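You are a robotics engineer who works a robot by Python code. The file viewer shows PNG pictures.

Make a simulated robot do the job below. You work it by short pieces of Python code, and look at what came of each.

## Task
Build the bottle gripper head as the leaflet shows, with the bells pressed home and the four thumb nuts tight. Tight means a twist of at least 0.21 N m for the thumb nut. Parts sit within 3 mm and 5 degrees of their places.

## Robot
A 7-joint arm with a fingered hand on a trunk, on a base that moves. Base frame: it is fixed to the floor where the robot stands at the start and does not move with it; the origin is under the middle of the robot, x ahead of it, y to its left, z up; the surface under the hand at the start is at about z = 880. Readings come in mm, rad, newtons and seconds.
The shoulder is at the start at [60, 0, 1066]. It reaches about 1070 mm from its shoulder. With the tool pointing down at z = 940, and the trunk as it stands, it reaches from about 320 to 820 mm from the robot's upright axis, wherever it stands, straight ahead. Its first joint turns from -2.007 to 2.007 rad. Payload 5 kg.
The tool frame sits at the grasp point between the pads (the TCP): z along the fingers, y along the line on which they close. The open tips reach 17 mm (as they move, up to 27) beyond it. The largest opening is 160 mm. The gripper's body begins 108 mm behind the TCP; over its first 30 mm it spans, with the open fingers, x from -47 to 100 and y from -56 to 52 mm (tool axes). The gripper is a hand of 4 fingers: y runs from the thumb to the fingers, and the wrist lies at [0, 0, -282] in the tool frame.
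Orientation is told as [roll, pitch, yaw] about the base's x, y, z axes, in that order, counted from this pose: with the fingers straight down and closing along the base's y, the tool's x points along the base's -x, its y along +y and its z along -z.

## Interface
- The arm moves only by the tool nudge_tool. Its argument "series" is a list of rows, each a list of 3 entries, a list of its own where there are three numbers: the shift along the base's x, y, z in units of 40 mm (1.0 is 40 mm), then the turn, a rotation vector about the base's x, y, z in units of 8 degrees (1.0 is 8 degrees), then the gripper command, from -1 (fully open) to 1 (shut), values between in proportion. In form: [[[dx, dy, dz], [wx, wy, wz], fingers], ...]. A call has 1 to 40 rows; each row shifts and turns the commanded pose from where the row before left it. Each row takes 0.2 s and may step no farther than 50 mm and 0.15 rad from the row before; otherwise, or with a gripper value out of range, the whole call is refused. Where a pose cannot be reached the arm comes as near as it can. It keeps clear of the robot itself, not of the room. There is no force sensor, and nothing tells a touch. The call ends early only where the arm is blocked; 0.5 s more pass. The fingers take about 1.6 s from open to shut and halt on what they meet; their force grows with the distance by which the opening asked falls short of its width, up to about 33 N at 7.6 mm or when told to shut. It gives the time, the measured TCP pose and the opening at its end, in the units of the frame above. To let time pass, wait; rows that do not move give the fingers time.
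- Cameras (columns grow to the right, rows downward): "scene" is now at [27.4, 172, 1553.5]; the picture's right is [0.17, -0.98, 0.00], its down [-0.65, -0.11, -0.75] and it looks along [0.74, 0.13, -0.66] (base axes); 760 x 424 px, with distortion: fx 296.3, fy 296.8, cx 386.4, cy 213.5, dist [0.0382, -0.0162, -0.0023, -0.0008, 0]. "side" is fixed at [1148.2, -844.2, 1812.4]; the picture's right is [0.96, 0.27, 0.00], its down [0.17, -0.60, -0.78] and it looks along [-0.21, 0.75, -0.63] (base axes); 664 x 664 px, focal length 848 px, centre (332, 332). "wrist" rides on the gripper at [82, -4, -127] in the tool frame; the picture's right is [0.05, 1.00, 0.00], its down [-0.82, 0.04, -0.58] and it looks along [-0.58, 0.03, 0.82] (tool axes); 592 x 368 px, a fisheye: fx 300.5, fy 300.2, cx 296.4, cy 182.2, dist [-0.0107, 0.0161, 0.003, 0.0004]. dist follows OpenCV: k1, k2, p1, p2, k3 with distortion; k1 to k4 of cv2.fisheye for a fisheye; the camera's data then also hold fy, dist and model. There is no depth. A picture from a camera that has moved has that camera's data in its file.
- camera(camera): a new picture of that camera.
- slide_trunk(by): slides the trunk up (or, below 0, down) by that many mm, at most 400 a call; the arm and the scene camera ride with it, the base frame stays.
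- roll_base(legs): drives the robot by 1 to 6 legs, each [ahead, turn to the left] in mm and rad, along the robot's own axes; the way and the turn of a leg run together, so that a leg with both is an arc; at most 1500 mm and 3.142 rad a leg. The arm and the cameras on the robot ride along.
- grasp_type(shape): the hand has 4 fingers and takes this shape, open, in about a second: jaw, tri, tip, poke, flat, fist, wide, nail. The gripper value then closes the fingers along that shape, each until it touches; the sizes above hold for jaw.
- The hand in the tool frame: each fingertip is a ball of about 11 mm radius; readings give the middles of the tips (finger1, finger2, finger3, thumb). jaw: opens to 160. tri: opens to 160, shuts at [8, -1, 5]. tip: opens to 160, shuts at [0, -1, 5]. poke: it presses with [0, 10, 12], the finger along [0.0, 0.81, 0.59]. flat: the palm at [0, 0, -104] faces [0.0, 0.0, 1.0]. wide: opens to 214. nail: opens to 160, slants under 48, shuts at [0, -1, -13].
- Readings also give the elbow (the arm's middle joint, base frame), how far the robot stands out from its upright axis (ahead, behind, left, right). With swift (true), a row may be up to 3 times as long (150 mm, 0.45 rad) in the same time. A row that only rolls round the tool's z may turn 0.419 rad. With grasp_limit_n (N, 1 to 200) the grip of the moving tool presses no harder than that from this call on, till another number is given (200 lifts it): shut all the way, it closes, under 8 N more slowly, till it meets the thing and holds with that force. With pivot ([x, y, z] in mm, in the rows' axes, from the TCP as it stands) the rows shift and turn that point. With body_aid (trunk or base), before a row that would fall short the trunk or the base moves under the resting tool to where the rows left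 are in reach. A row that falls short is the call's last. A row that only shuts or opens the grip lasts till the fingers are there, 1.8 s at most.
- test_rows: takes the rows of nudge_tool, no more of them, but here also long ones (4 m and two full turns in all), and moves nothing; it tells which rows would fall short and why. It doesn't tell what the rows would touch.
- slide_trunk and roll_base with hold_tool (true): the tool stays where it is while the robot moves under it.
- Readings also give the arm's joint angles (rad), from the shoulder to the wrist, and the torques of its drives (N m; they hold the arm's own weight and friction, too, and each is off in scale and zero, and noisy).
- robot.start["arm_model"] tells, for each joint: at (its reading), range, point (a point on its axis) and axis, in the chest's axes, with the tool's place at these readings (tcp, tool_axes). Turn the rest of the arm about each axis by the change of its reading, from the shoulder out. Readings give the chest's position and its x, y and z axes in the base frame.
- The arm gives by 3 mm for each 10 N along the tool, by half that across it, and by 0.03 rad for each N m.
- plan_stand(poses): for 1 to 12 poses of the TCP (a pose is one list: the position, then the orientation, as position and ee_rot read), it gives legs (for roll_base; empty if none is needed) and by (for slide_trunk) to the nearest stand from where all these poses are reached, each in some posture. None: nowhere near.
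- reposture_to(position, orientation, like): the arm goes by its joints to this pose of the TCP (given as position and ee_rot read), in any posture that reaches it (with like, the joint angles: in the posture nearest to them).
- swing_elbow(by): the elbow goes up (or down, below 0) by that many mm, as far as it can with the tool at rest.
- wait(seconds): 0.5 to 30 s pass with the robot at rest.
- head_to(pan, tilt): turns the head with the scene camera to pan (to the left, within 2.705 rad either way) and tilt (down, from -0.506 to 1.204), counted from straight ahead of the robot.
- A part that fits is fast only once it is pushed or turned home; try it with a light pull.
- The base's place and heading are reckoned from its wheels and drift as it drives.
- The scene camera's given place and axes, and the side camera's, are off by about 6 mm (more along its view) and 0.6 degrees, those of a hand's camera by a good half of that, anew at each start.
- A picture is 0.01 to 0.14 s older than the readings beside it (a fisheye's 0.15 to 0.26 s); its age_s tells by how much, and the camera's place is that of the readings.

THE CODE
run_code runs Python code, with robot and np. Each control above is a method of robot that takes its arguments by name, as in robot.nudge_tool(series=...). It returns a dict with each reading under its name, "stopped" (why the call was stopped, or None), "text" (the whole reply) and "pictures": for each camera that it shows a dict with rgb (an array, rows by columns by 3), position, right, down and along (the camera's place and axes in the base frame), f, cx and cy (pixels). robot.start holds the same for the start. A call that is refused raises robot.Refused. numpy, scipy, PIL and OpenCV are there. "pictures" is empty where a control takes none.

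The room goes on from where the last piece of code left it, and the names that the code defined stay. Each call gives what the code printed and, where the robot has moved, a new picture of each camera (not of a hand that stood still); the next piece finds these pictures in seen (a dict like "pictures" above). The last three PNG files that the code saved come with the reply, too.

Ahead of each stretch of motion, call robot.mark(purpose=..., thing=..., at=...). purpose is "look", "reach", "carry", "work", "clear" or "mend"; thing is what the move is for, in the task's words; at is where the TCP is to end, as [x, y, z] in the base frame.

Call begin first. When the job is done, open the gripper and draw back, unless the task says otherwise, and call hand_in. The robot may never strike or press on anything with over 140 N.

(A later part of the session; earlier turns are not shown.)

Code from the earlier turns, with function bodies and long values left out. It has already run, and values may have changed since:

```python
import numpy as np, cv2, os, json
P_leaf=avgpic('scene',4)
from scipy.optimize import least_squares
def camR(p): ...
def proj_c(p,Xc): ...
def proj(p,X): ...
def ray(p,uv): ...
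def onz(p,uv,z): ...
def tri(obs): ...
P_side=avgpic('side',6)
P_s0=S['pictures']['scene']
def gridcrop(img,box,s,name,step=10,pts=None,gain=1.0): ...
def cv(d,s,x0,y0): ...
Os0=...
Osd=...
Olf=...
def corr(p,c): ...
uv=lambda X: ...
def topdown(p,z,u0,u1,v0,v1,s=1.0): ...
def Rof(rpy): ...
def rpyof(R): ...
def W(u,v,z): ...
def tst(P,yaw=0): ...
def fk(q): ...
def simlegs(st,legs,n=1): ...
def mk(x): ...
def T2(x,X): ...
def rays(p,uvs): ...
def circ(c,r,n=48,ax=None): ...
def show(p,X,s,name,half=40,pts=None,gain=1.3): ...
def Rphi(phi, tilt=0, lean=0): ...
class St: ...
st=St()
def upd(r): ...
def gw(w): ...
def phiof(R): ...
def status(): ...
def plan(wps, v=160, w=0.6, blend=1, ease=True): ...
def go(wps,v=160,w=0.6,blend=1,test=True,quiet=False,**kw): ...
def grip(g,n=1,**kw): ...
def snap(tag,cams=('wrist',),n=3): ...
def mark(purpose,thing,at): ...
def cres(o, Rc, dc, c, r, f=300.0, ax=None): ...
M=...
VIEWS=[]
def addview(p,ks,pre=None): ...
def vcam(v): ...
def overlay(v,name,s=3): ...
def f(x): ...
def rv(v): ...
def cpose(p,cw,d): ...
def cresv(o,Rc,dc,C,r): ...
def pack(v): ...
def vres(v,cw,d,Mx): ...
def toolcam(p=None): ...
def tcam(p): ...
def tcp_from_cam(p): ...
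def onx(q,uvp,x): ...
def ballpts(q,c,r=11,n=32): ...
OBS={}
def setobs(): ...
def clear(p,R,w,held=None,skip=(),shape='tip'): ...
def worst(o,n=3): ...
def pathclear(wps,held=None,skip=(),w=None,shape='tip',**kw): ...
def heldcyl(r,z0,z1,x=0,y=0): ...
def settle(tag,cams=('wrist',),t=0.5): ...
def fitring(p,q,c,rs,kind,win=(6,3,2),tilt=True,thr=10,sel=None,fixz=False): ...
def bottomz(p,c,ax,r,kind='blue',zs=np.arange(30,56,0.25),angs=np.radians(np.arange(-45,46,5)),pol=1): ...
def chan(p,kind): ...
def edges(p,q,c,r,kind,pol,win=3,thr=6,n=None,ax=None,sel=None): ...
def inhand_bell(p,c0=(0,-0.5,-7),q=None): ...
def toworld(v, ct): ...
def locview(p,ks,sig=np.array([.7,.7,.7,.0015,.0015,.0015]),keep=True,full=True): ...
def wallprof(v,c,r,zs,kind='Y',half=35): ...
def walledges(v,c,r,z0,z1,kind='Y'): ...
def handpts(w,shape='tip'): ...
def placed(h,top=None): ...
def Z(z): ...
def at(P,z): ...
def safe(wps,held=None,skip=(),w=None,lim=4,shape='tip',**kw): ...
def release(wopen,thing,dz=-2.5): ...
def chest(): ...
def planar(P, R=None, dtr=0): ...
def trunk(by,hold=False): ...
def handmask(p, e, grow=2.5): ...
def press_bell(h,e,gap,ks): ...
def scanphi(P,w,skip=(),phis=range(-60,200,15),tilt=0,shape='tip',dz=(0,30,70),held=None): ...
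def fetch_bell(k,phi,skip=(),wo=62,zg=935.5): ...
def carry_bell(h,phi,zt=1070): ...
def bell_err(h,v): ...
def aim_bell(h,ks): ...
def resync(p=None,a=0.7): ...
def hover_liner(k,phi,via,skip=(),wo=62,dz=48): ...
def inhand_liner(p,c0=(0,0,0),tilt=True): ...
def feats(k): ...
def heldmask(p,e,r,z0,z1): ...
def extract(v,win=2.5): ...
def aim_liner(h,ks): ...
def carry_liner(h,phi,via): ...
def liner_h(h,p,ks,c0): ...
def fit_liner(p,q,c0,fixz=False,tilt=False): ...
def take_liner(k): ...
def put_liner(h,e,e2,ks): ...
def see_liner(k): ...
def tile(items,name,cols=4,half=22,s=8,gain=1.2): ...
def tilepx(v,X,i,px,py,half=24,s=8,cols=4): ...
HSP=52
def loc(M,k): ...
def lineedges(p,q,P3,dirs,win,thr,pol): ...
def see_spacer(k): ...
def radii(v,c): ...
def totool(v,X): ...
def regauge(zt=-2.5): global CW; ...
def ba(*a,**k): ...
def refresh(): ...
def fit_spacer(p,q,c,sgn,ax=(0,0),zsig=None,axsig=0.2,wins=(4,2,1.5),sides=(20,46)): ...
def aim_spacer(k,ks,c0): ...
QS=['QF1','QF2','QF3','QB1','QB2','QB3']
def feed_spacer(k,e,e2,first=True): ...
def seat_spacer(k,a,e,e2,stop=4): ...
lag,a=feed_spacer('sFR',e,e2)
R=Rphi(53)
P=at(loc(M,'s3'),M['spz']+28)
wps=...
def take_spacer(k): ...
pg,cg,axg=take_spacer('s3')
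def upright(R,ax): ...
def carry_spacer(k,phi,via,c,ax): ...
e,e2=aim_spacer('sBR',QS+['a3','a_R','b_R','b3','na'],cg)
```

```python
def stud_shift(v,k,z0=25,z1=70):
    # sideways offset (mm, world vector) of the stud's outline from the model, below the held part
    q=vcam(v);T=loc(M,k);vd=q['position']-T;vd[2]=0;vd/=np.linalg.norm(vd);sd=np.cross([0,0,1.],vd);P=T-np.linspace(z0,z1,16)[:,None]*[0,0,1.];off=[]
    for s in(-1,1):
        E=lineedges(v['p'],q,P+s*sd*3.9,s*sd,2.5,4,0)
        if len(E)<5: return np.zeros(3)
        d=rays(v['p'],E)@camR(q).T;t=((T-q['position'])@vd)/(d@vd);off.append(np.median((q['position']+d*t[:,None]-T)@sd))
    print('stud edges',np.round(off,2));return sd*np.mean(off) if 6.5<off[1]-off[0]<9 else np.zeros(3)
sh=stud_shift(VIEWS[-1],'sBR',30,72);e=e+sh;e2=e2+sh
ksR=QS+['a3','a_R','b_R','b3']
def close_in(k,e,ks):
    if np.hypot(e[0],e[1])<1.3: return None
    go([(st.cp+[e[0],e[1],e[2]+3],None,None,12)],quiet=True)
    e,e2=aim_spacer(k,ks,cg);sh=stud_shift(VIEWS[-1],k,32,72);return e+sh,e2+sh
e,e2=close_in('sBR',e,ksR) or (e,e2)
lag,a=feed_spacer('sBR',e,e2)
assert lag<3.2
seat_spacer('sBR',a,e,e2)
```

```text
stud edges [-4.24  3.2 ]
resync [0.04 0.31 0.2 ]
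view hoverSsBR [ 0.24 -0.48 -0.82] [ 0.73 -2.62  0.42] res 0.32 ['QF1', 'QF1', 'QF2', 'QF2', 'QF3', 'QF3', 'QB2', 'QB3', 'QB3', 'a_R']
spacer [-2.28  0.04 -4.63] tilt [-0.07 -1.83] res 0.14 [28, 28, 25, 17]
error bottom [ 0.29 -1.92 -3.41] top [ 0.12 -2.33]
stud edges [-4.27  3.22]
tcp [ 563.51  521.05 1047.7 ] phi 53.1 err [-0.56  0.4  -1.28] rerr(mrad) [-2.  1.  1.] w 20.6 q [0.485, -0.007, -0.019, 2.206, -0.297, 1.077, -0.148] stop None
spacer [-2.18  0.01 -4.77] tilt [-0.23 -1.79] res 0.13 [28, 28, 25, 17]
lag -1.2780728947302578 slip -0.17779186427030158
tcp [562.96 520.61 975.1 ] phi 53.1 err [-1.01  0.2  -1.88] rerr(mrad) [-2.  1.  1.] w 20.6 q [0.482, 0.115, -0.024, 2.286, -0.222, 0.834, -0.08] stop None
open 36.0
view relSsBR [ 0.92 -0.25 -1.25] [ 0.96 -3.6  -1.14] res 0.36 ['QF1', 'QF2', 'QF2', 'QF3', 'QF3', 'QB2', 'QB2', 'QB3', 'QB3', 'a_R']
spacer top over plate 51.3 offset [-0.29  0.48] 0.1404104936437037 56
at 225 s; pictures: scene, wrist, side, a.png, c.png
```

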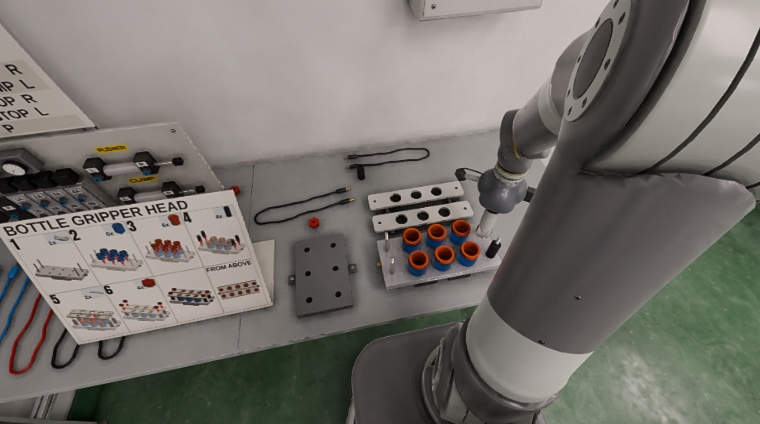

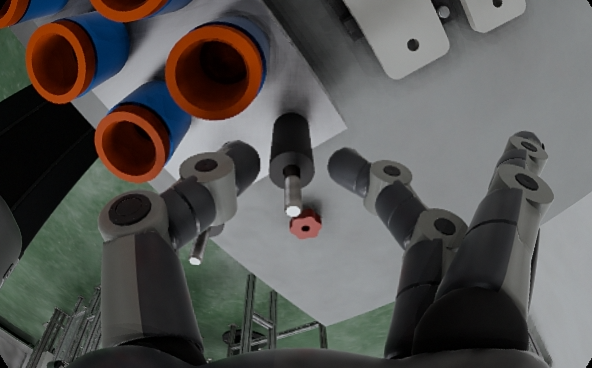

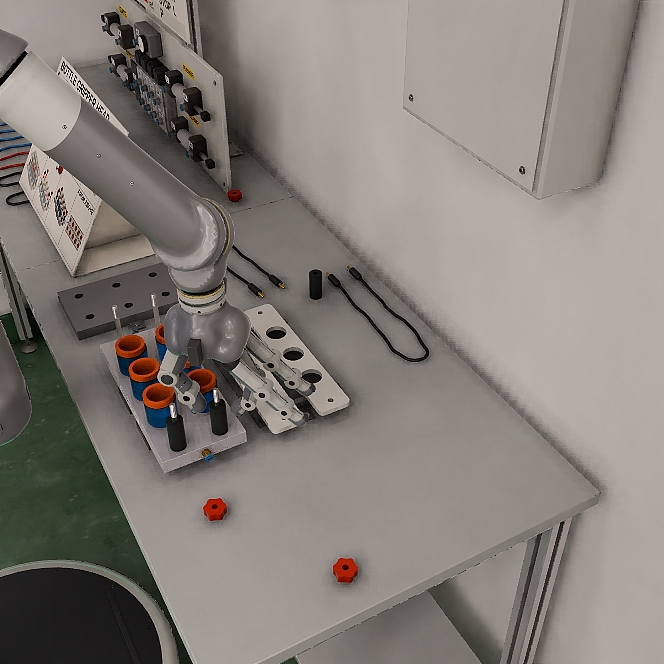

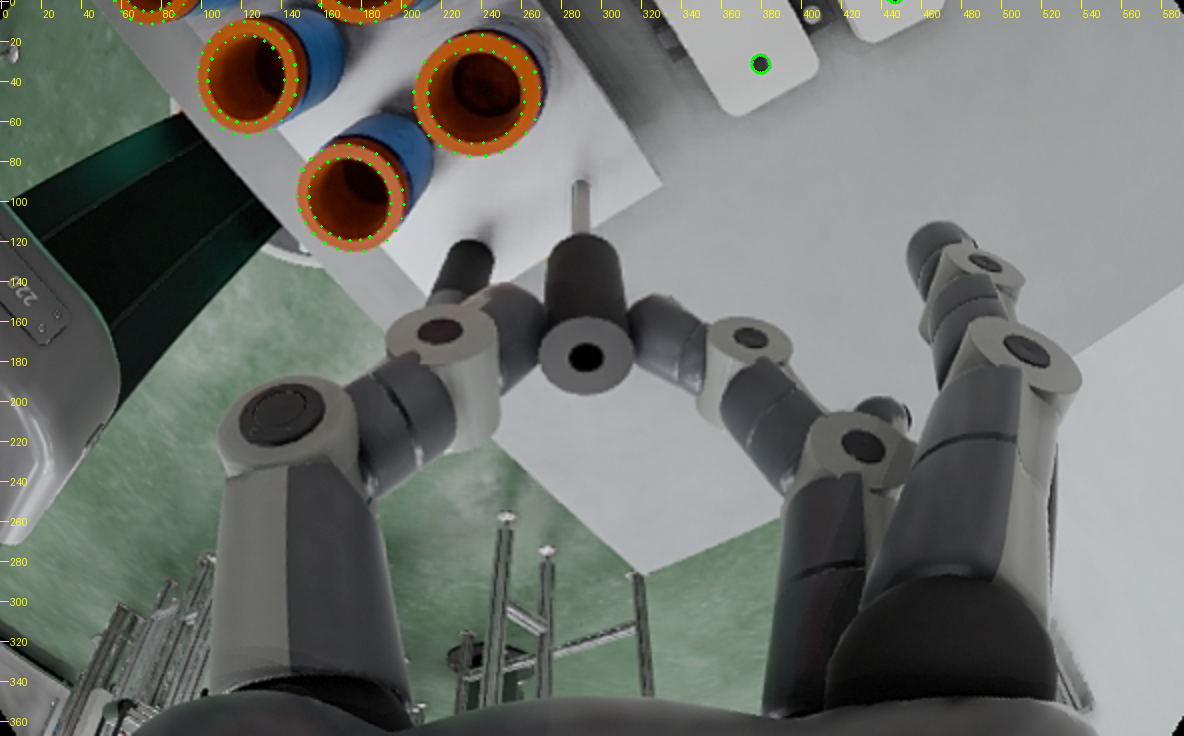

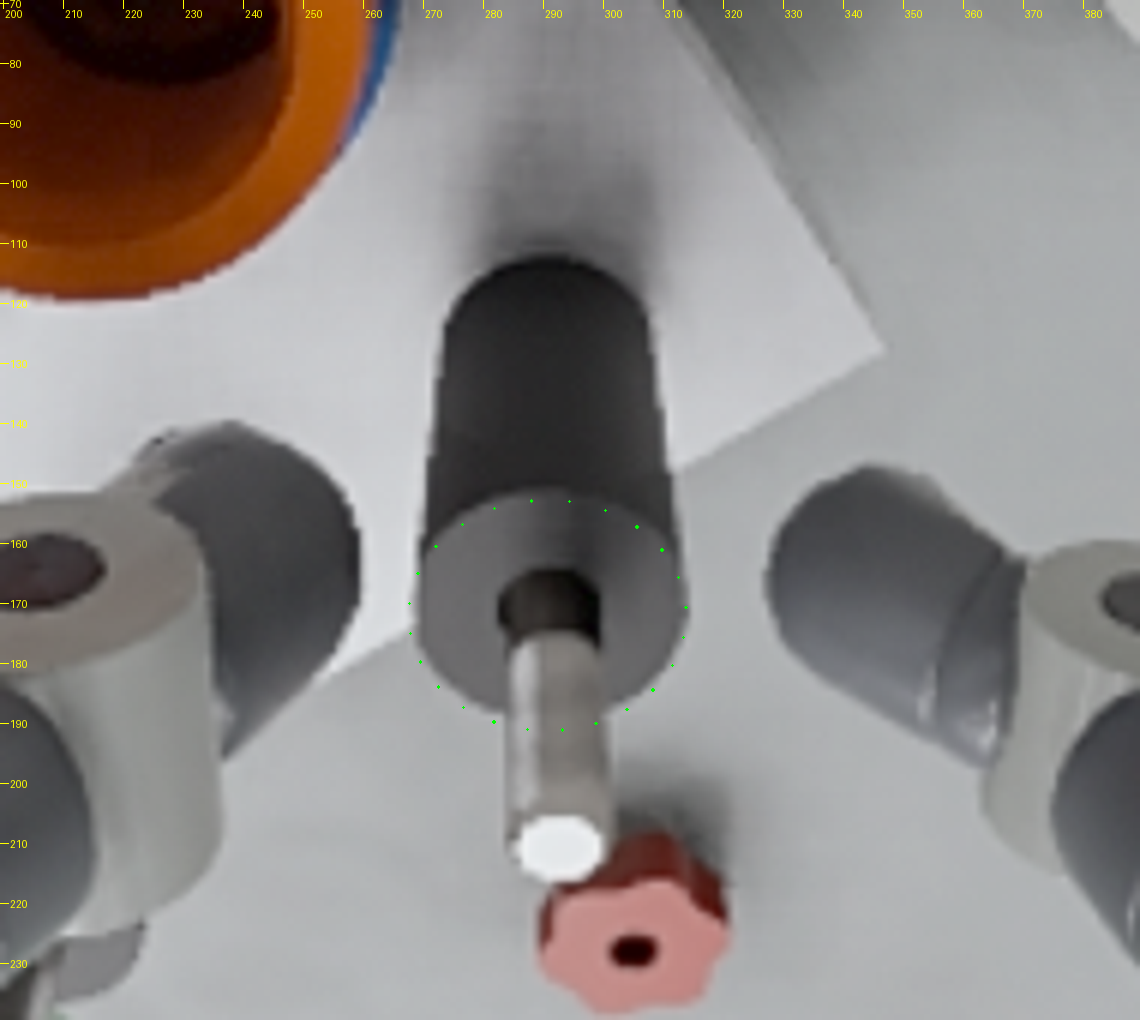

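```python
def tcpvis(v): return toworld(v,[0,0,0])
def aim_spacer(k,ks,c0):
    p=settle('hoverS'+k);p['held']=(14,-3,50);v=locview(p,ks);overlay(v,'a.png',2)
    st.cp=st.cp+.25*(tcpvis(v)-st.cp);tr=tcpvis(v)-st.cp
    c,ax,E=fit_spacer(p,tcam(p),c0,1,zsig=.7);top=toworld(v,c);bot=toworld(v,c+[HSP*ax[0],HSP*ax[1],HSP])
    T=loc(M,k)+stud_shift(v,k,32,72);e=T-bot;e2=T-top;print('error bottom',uv(e),'top',uv(e2)[:2],'tracking',uv(tr))
    gridcrop(p['rgb'],(235,70,355,200),7,'c.png',10,np.vstack([E,proj(vcam(v),np.vstack([circ(T,3.2,12),circ(T-Z(22),4,12),circ(T-Z(82),4,12)]))]),1.5)
    st.tr=tr;return e,e2
def close_in(k,e,ks):
    if np.hypot(e[0],e[1])<1.1 and np.hypot(*st.tr[:2])<1.2: return None
    go([(st.cp+[e[0]+.7*st.tr[0],e[1]+.7*st.tr[1],e[2]+3],None,None,12)],quiet=True)
    return aim_spacer(k,ks,cg)
R=Rphi(115);P=at(loc(M,'s1'),M['spz']+30);mark('reach','spacer',P-Z(34))
wps=[(at(st.cp,1030),None,None,120),(W(530,590,1040),None,gw(40)),(W(380,740,1010),Rphi(98),None),(W(297,815,975),R,None),(P,R,None,80)]
safe(wps,skip=['s1','spsBR','sBR']);go(wps,v=220)
see_spacer('s1');pg,cg,axg=take_spacer('s1')
carry_spacer('sFL',127,[(W(288,805,985),None,None),(W(303,600,1080),Rphi(126),None),(W(308,500,1078),None,None),(W(308.5,466,1068),None,None,120)],cg,axg)
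ksL=QS+['a_L','a1','a2','b_L','b1','b2']
e,e2=aim_spacer('sFL',ksL,cg)
```

```text
clearance [('bellB3', 15.6), ('spsFR', 20.8), ('bellF3', 21.0)]
tcp [286.43 827.78 961.4 ] phi 114.8 err [-0.3   1.37  0.05] rerr(mrad) [-3. -3. -3.] w 39.6 q [0.047, 0.752, 0.298, 1.36, -0.585, 1.255, -0.492] stop None
resync [-0.64  0.87 -0.51]
model [286.73 826.42 931.35]
spacer [285.37 826.32 931.27] tilt [-0.52  0.05] res 0.16 [16, 28, 24, 15]
tcp [284.77 826.32 925.8 ] phi 114.7 err [-0.39 -0.45 -2.05] rerr(mrad) [ 3. -3. -5.] w 19.9 q [0.044, 0.791, 0.293, 1.384, -0.572, 1.176, -0.454] stop None
tips [[29.8, 109.7, -1.5], [0.5, 18.7, 6.1], [-29.5, 108.6, -2.8], [0.3, -21.9, 3.5]]
top by world -5.1055543661098
spacer [-1.85 -0.32 -3.95] tilt [ 0.12 -0.49] res 0.18 [16, 28, 21, 15]
clearance [('sFL', 6.0), ('sBL', 21.1), ('wall', 28.1)]
tcp [ 305.76  455.81 1061.  ] phi 126.9 err [-1.06  0.67 -0.45] rerr(mrad) [ 0. -3. -2.] w 20.4 q [0.169, -0.314, 0.363, 2.436, -0.188, 1.168, -0.862] stop None
view hoverSsFL [ 0.4  -0.09  0.44] [ 0.38 -1.09 -2.27] res 0.21 ['QF1', 'QB1', 'QB1', 'QB2', 'QB2', 'QB3', 'QB3', 'a_L', 'a2', 'b2']
spacer [-2.15 -0.1  -4.04] tilt [ 0.17 -0.93] res 0.16 [15, 28, 26, 19]
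stud edges [-3.86  3.61]
error bottom [ 0.05 -2.2  -4.96] top [ 0.49 -2.66] tracking [-0.46  1.77 -0.46]
at 235 s; pictures: scene, wrist, side, b.png, a.png, c.png
```

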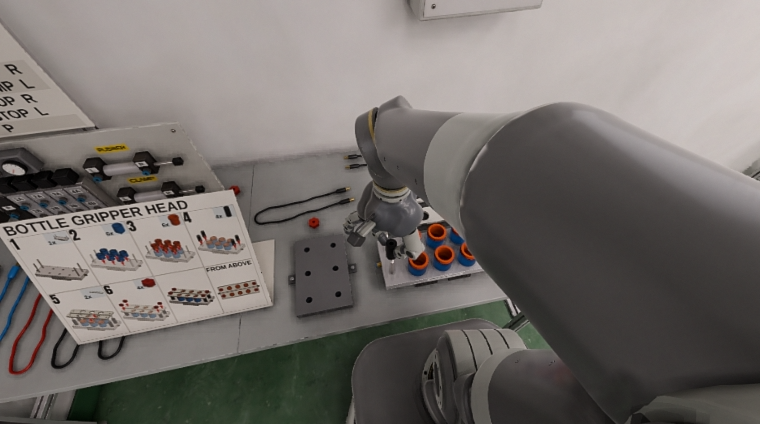

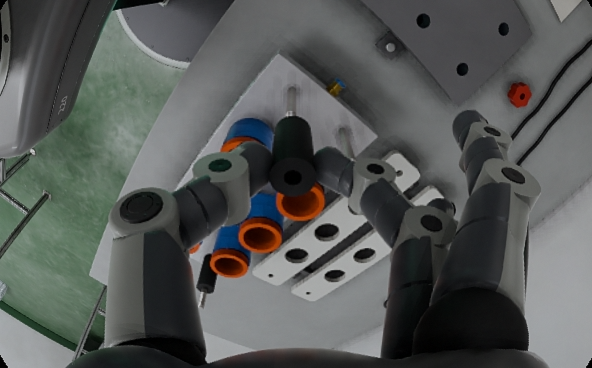

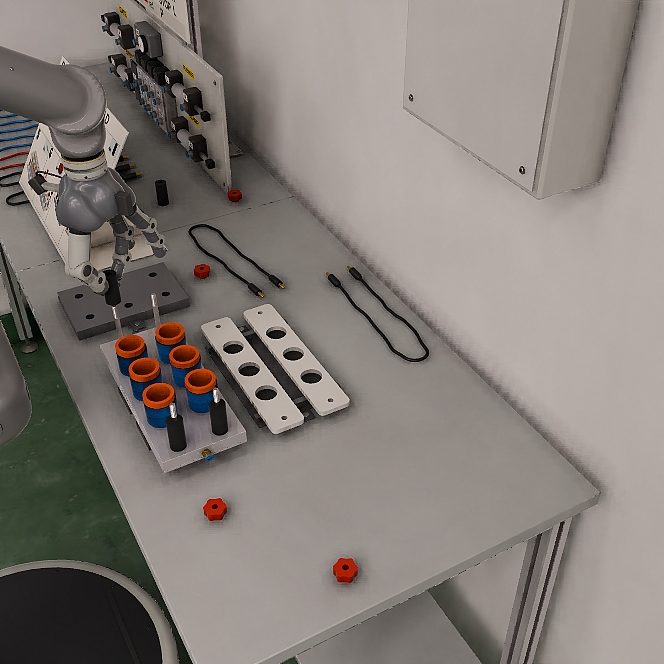

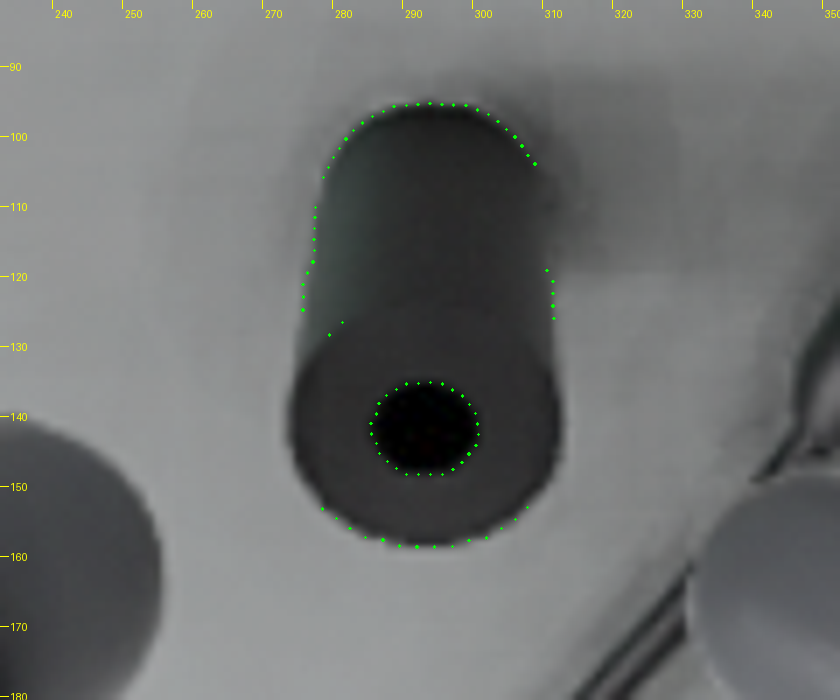

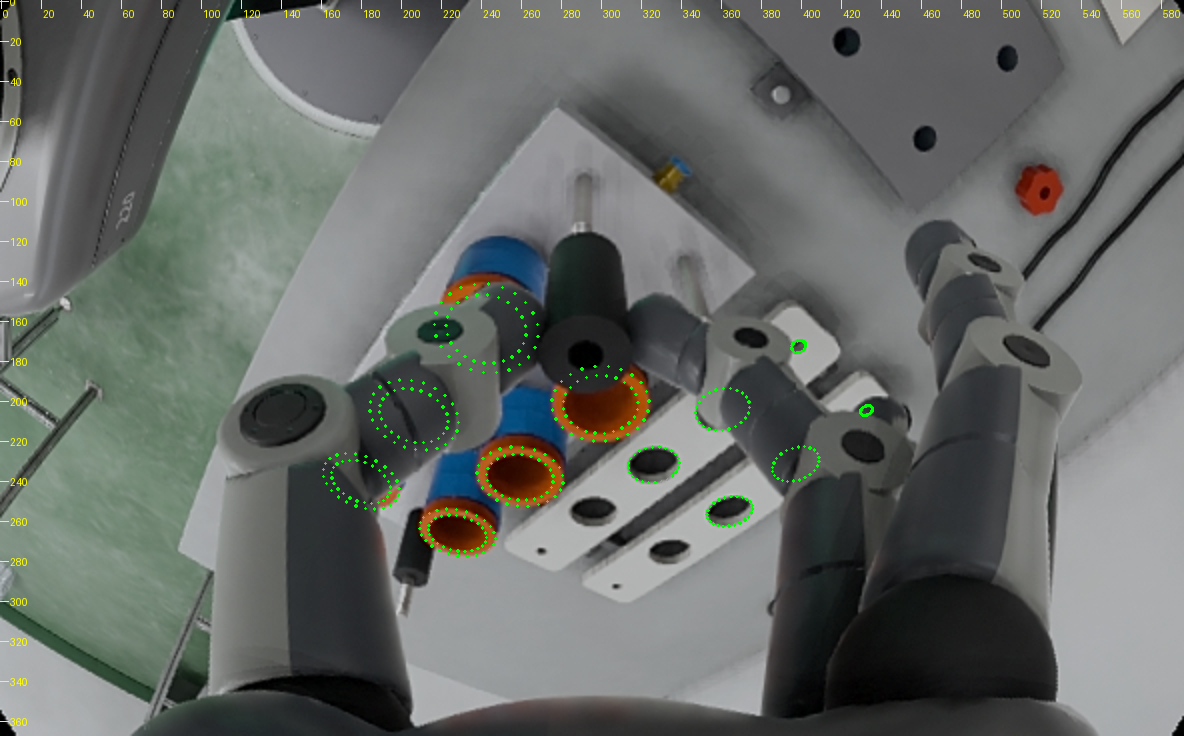

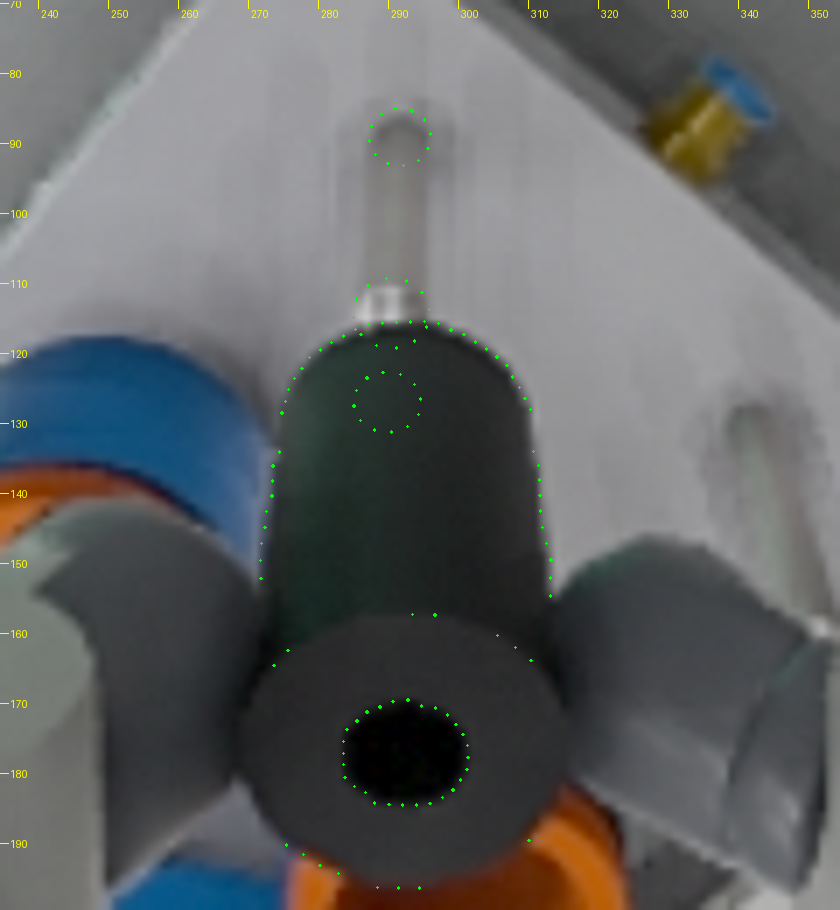

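```python
go([(st.cp+W(.2,-.9,-2.6),None,None,10)])
e,e2=aim_spacer('sFL',ksL,cg);status()
```

```text
tcp [ 306.34  455.26 1058.2 ] phi 127.0 err [-0.53  0.43 -0.5 ] rerr(mrad) [-1. -2. -0.] w 20.4 q [0.133, -0.311, 0.332, 2.447, -0.195, 1.155, -0.845] stop None
view hoverSsFL [ 0.03  0.61 -0.1 ] [-1.98 -0.64 -2.27] res 0.21 ['QF3', 'QB1', 'QB1', 'QB2', 'QB2', 'QB3', 'QB3', 'a_L', 'a2', 'b2']
spacer [-2.12 -0.14 -4.12] tilt [ 0.11 -0.92] res 0.15 [16, 28, 26, 19]
stud edges [-4.02  3.27]
error bottom [-0.58  0.38 -2.45] top [-0.15 -0.02] tracking [-0.14  0.19 -0.33]
tcp [ 306.13  455.04 1058.2 ] phi 127.0 err [-0.69  0.15 -0.39] rerr(mrad) [-1. -2. -0.] w 20.4 q [0.133, -0.311, 0.332, 2.447, -0.195, 1.155, -0.845] stop None
at 237 s; pictures: scene, wrist, side, a.png, c.png
```

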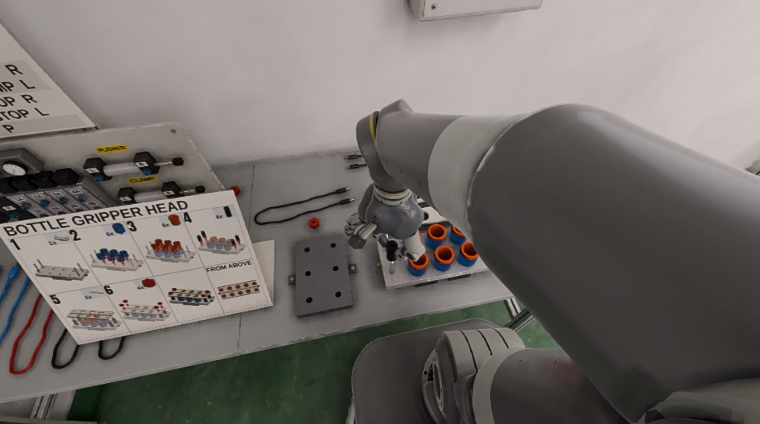

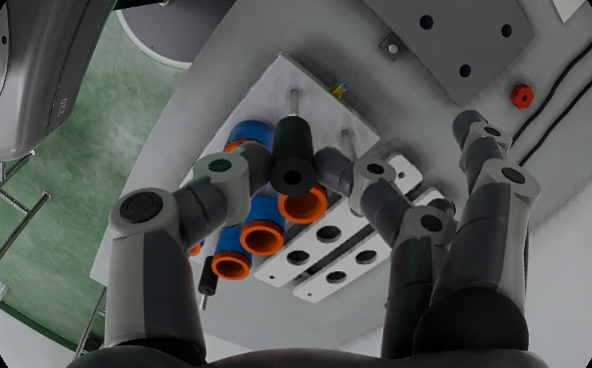

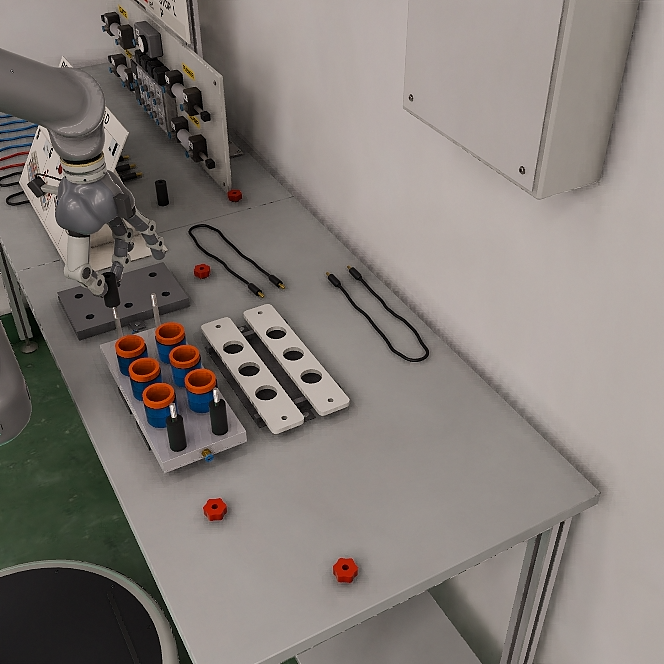

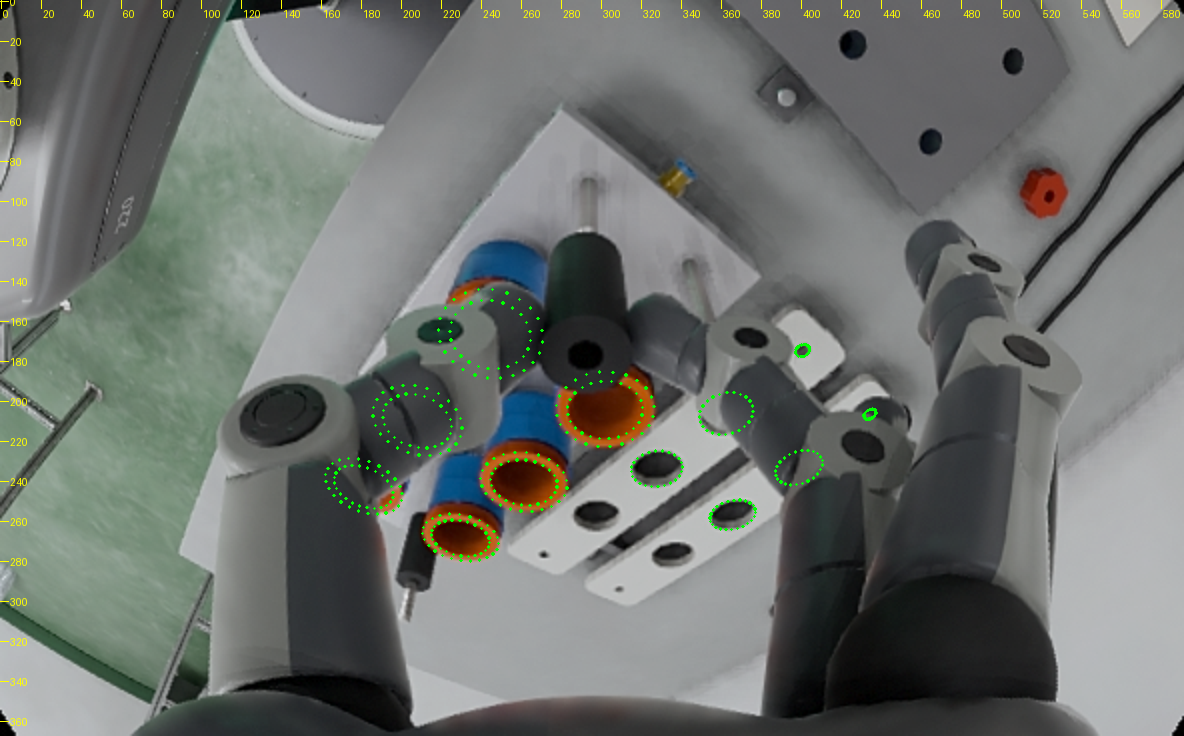

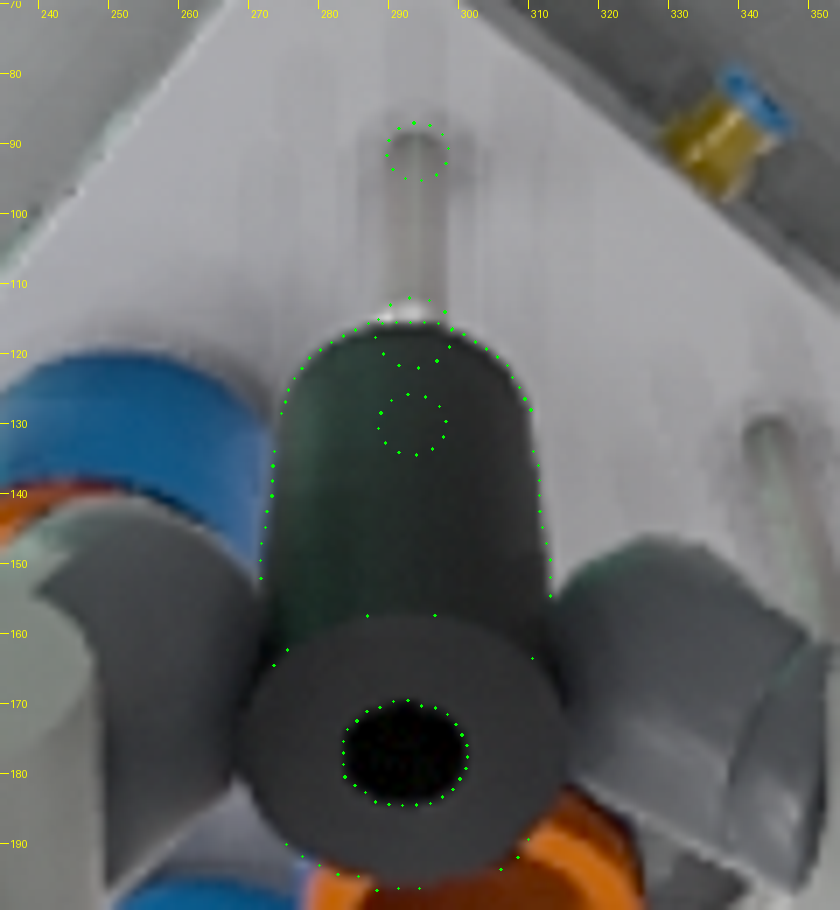

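```python
e=e+W(.35,.25,0);e2=e2+W(.35,.25,0)
def feed_spacer(k,e,e2):
    a=st.cp+[e[0],e[1],0];z0=e[2]
    go([(a+Z(min(z0+2,-.5)),None,None,6),(a+Z(z0-6),None,None,15)])
    lag=st.p[2]-st.cp[2]
    p=snap('feed'+k,n=1);c,ax,E=fit_spacer(p,tcam(p),cg,1,zsig=3);print('lag',lag,'slip',c[2]-cg[2])
    return lag+cg[2]-c[2],a+Z(z0)
lag,a=feed_spacer('sFL',e,e2)
assert lag<3.2
seat_spacer('sFL',a,e,e2,stop=5)
```

```text
tcp [ 306.65  456.9  1051.  ] phi 127.0 err [0.06 1.37 0.86] rerr(mrad) [-3. -4. -0.] w 20.4 q [0.134, -0.293, 0.335, 2.456, -0.188, 1.124, -0.831] stop None
spacer [-2.29 -0.13 -3.87] tilt [ 0.23 -0.98] res 0.16 [22, 28, 26, 18]
lag 0.8584028314915031 slip 0.08196556538737498
tcp [307.54 455.22 980.  ] phi 127.0 err [ 0.69 -0.06  0.86] rerr(mrad) [-3. -4. -0.] w 19.8 q [0.138, -0.138, 0.372, 2.555, -0.14, 0.827, -0.688] stop None
open 35.0
view relSsFL [0.58 0.68 1.13] [ 1.26 -1.09 -2.03] res 0.28 ['QF1', 'QF1', 'QF2', 'QF2', 'QB1', 'QB1', 'QB2', 'QB2', 'QB3', 'QB3', 'a1', 'a2', 'a3', 'a_R', 'b_R']
spacer top over plate 52.1 offset [ 0.45 -0.5 ] 0.14511010434957383 39
at 242 s; pictures: scene, wrist, side, c.png
```

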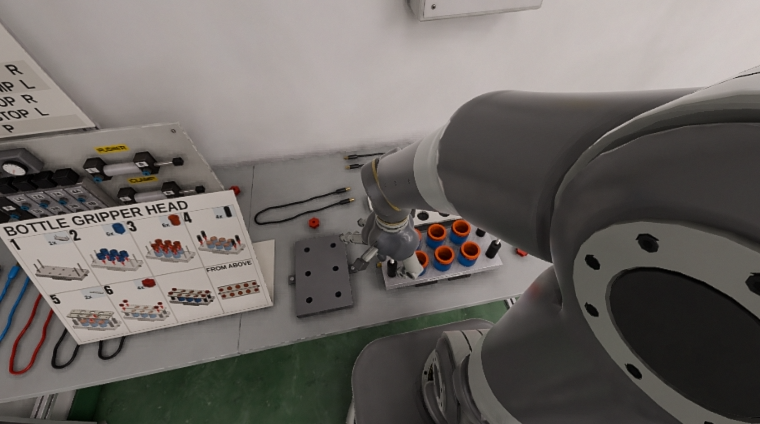

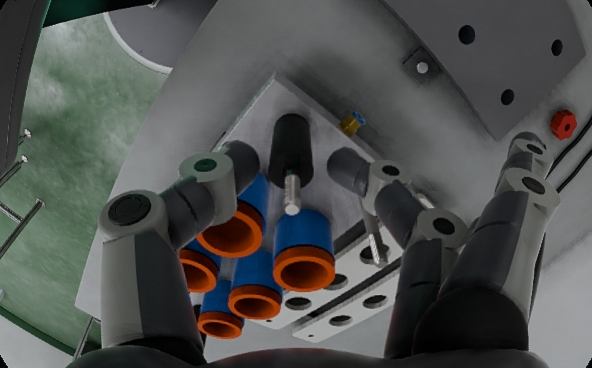

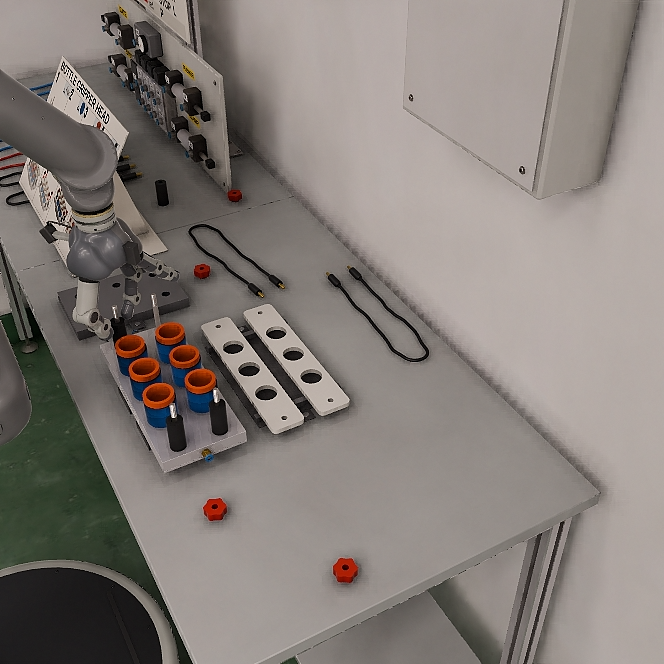

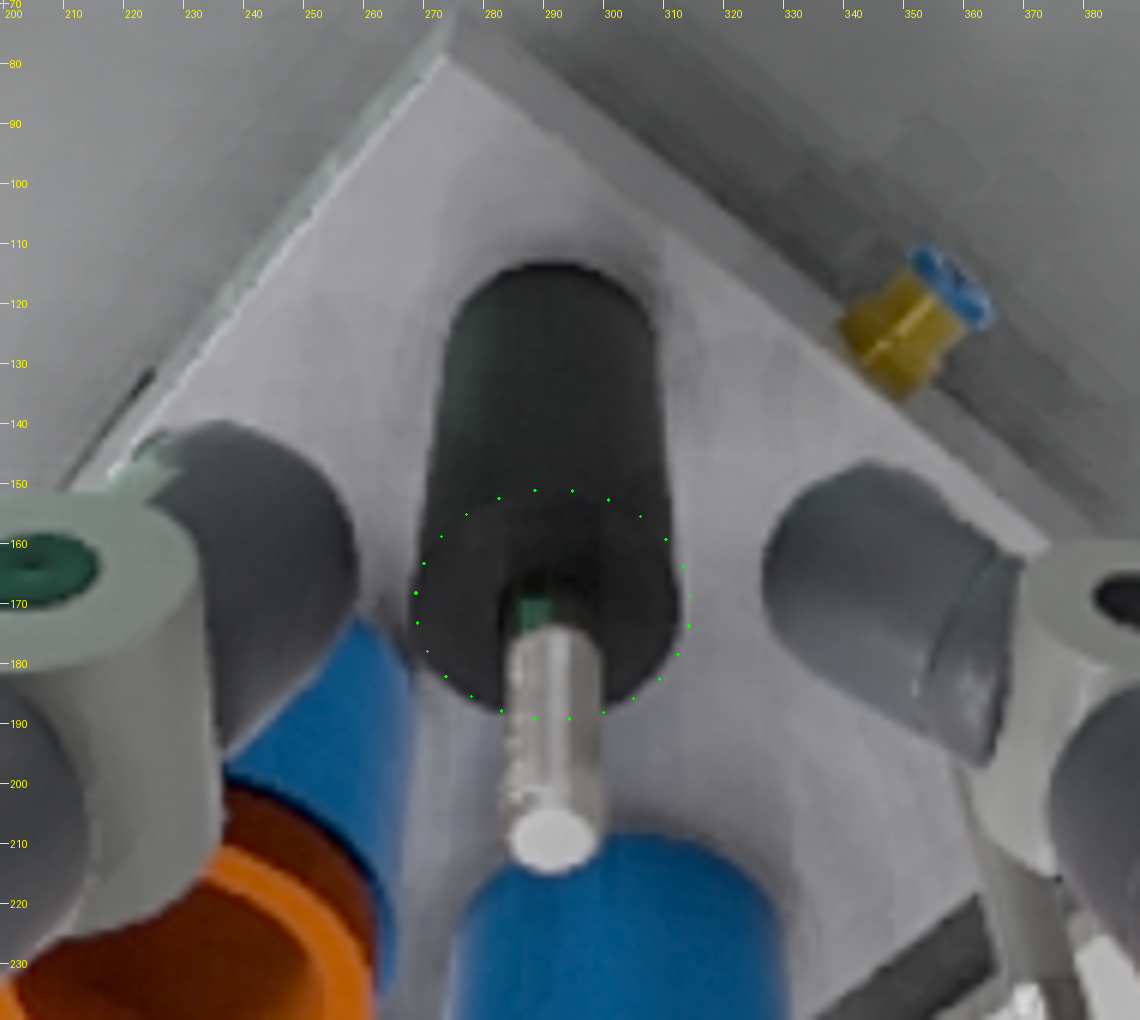

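```python
def pnp(p,O,c0=np.zeros(6)):
    ks=list(O);X=np.array([O[k][0] for k in ks]);u=np.array([O[k][1] for k in ks])
    so=least_squares(lambda x:np.r_[((proj(corr(p,x),X)-u)/.4).ravel(),x/[20,20,20,.03,.03,.03]],c0,loss='soft_l1',x_scale=[1,1,1,.001,.001,.001])
    print('pnp',so.x[:3],so.x[3:]*1000,'res px',np.std(so.fun[:-6])*.4);return corr(p,so.x)
Os={k:(loc(M,k),Osd[k]) for k in Osd if k[0]!='c' and k not in('nd','s4','nb')}
QSD=pnp(P_side,Os)
# first head picture (old frame) and present head picture
QS0=pnp(P_s0,{k:(loc(M,k),Os0[k]) for k in Os0 if k[0]!='c'})
QLF=pnp(P_leaf,{k:(loc(M,k),Olf[k]) for k in Olf if k[0]!='c'})
print('s4',uv(onz(QSD,Osd['s4'],M['spz'])),'nd',uv(onz(QSD,Osd['nd'],M['nutz'])),'nb',uv(onz(QSD,Osd['nb'],M['nutz'])))
sd5=lambda x,y:(x/5+60-.5,y/5-.5)
gridcrop(P_leaf['rgb'],(300,95,440,200),10,'a.png',10,None,1.2)
gridcrop(P_s0['rgb'],(70,180,270,310),7,'b.png',10,None,1.2)
gridcrop(P_side['rgb'],(60,60,260,290),7,'c.png',10,None,1.3)
```

```text
pnp [-9.17 11.44 -8.36] [ 1.71 13.8  15.73] res px 0.3716477328224305
pnp [ -3.43 -21.86  26.48] [-3.   10.87 12.93] res px 0.2561148901293495
pnp [ 10.99 -22.81  26.31] [ 0.64  5.86 20.71] res px 0.46455120230491415
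s4 [-175.01  699.94  931.36] nd [-109.31  840.58  898.03] nb [842.28 570.35 898.03]
at 242 s; pictures: a.png, b.png, c.png
```

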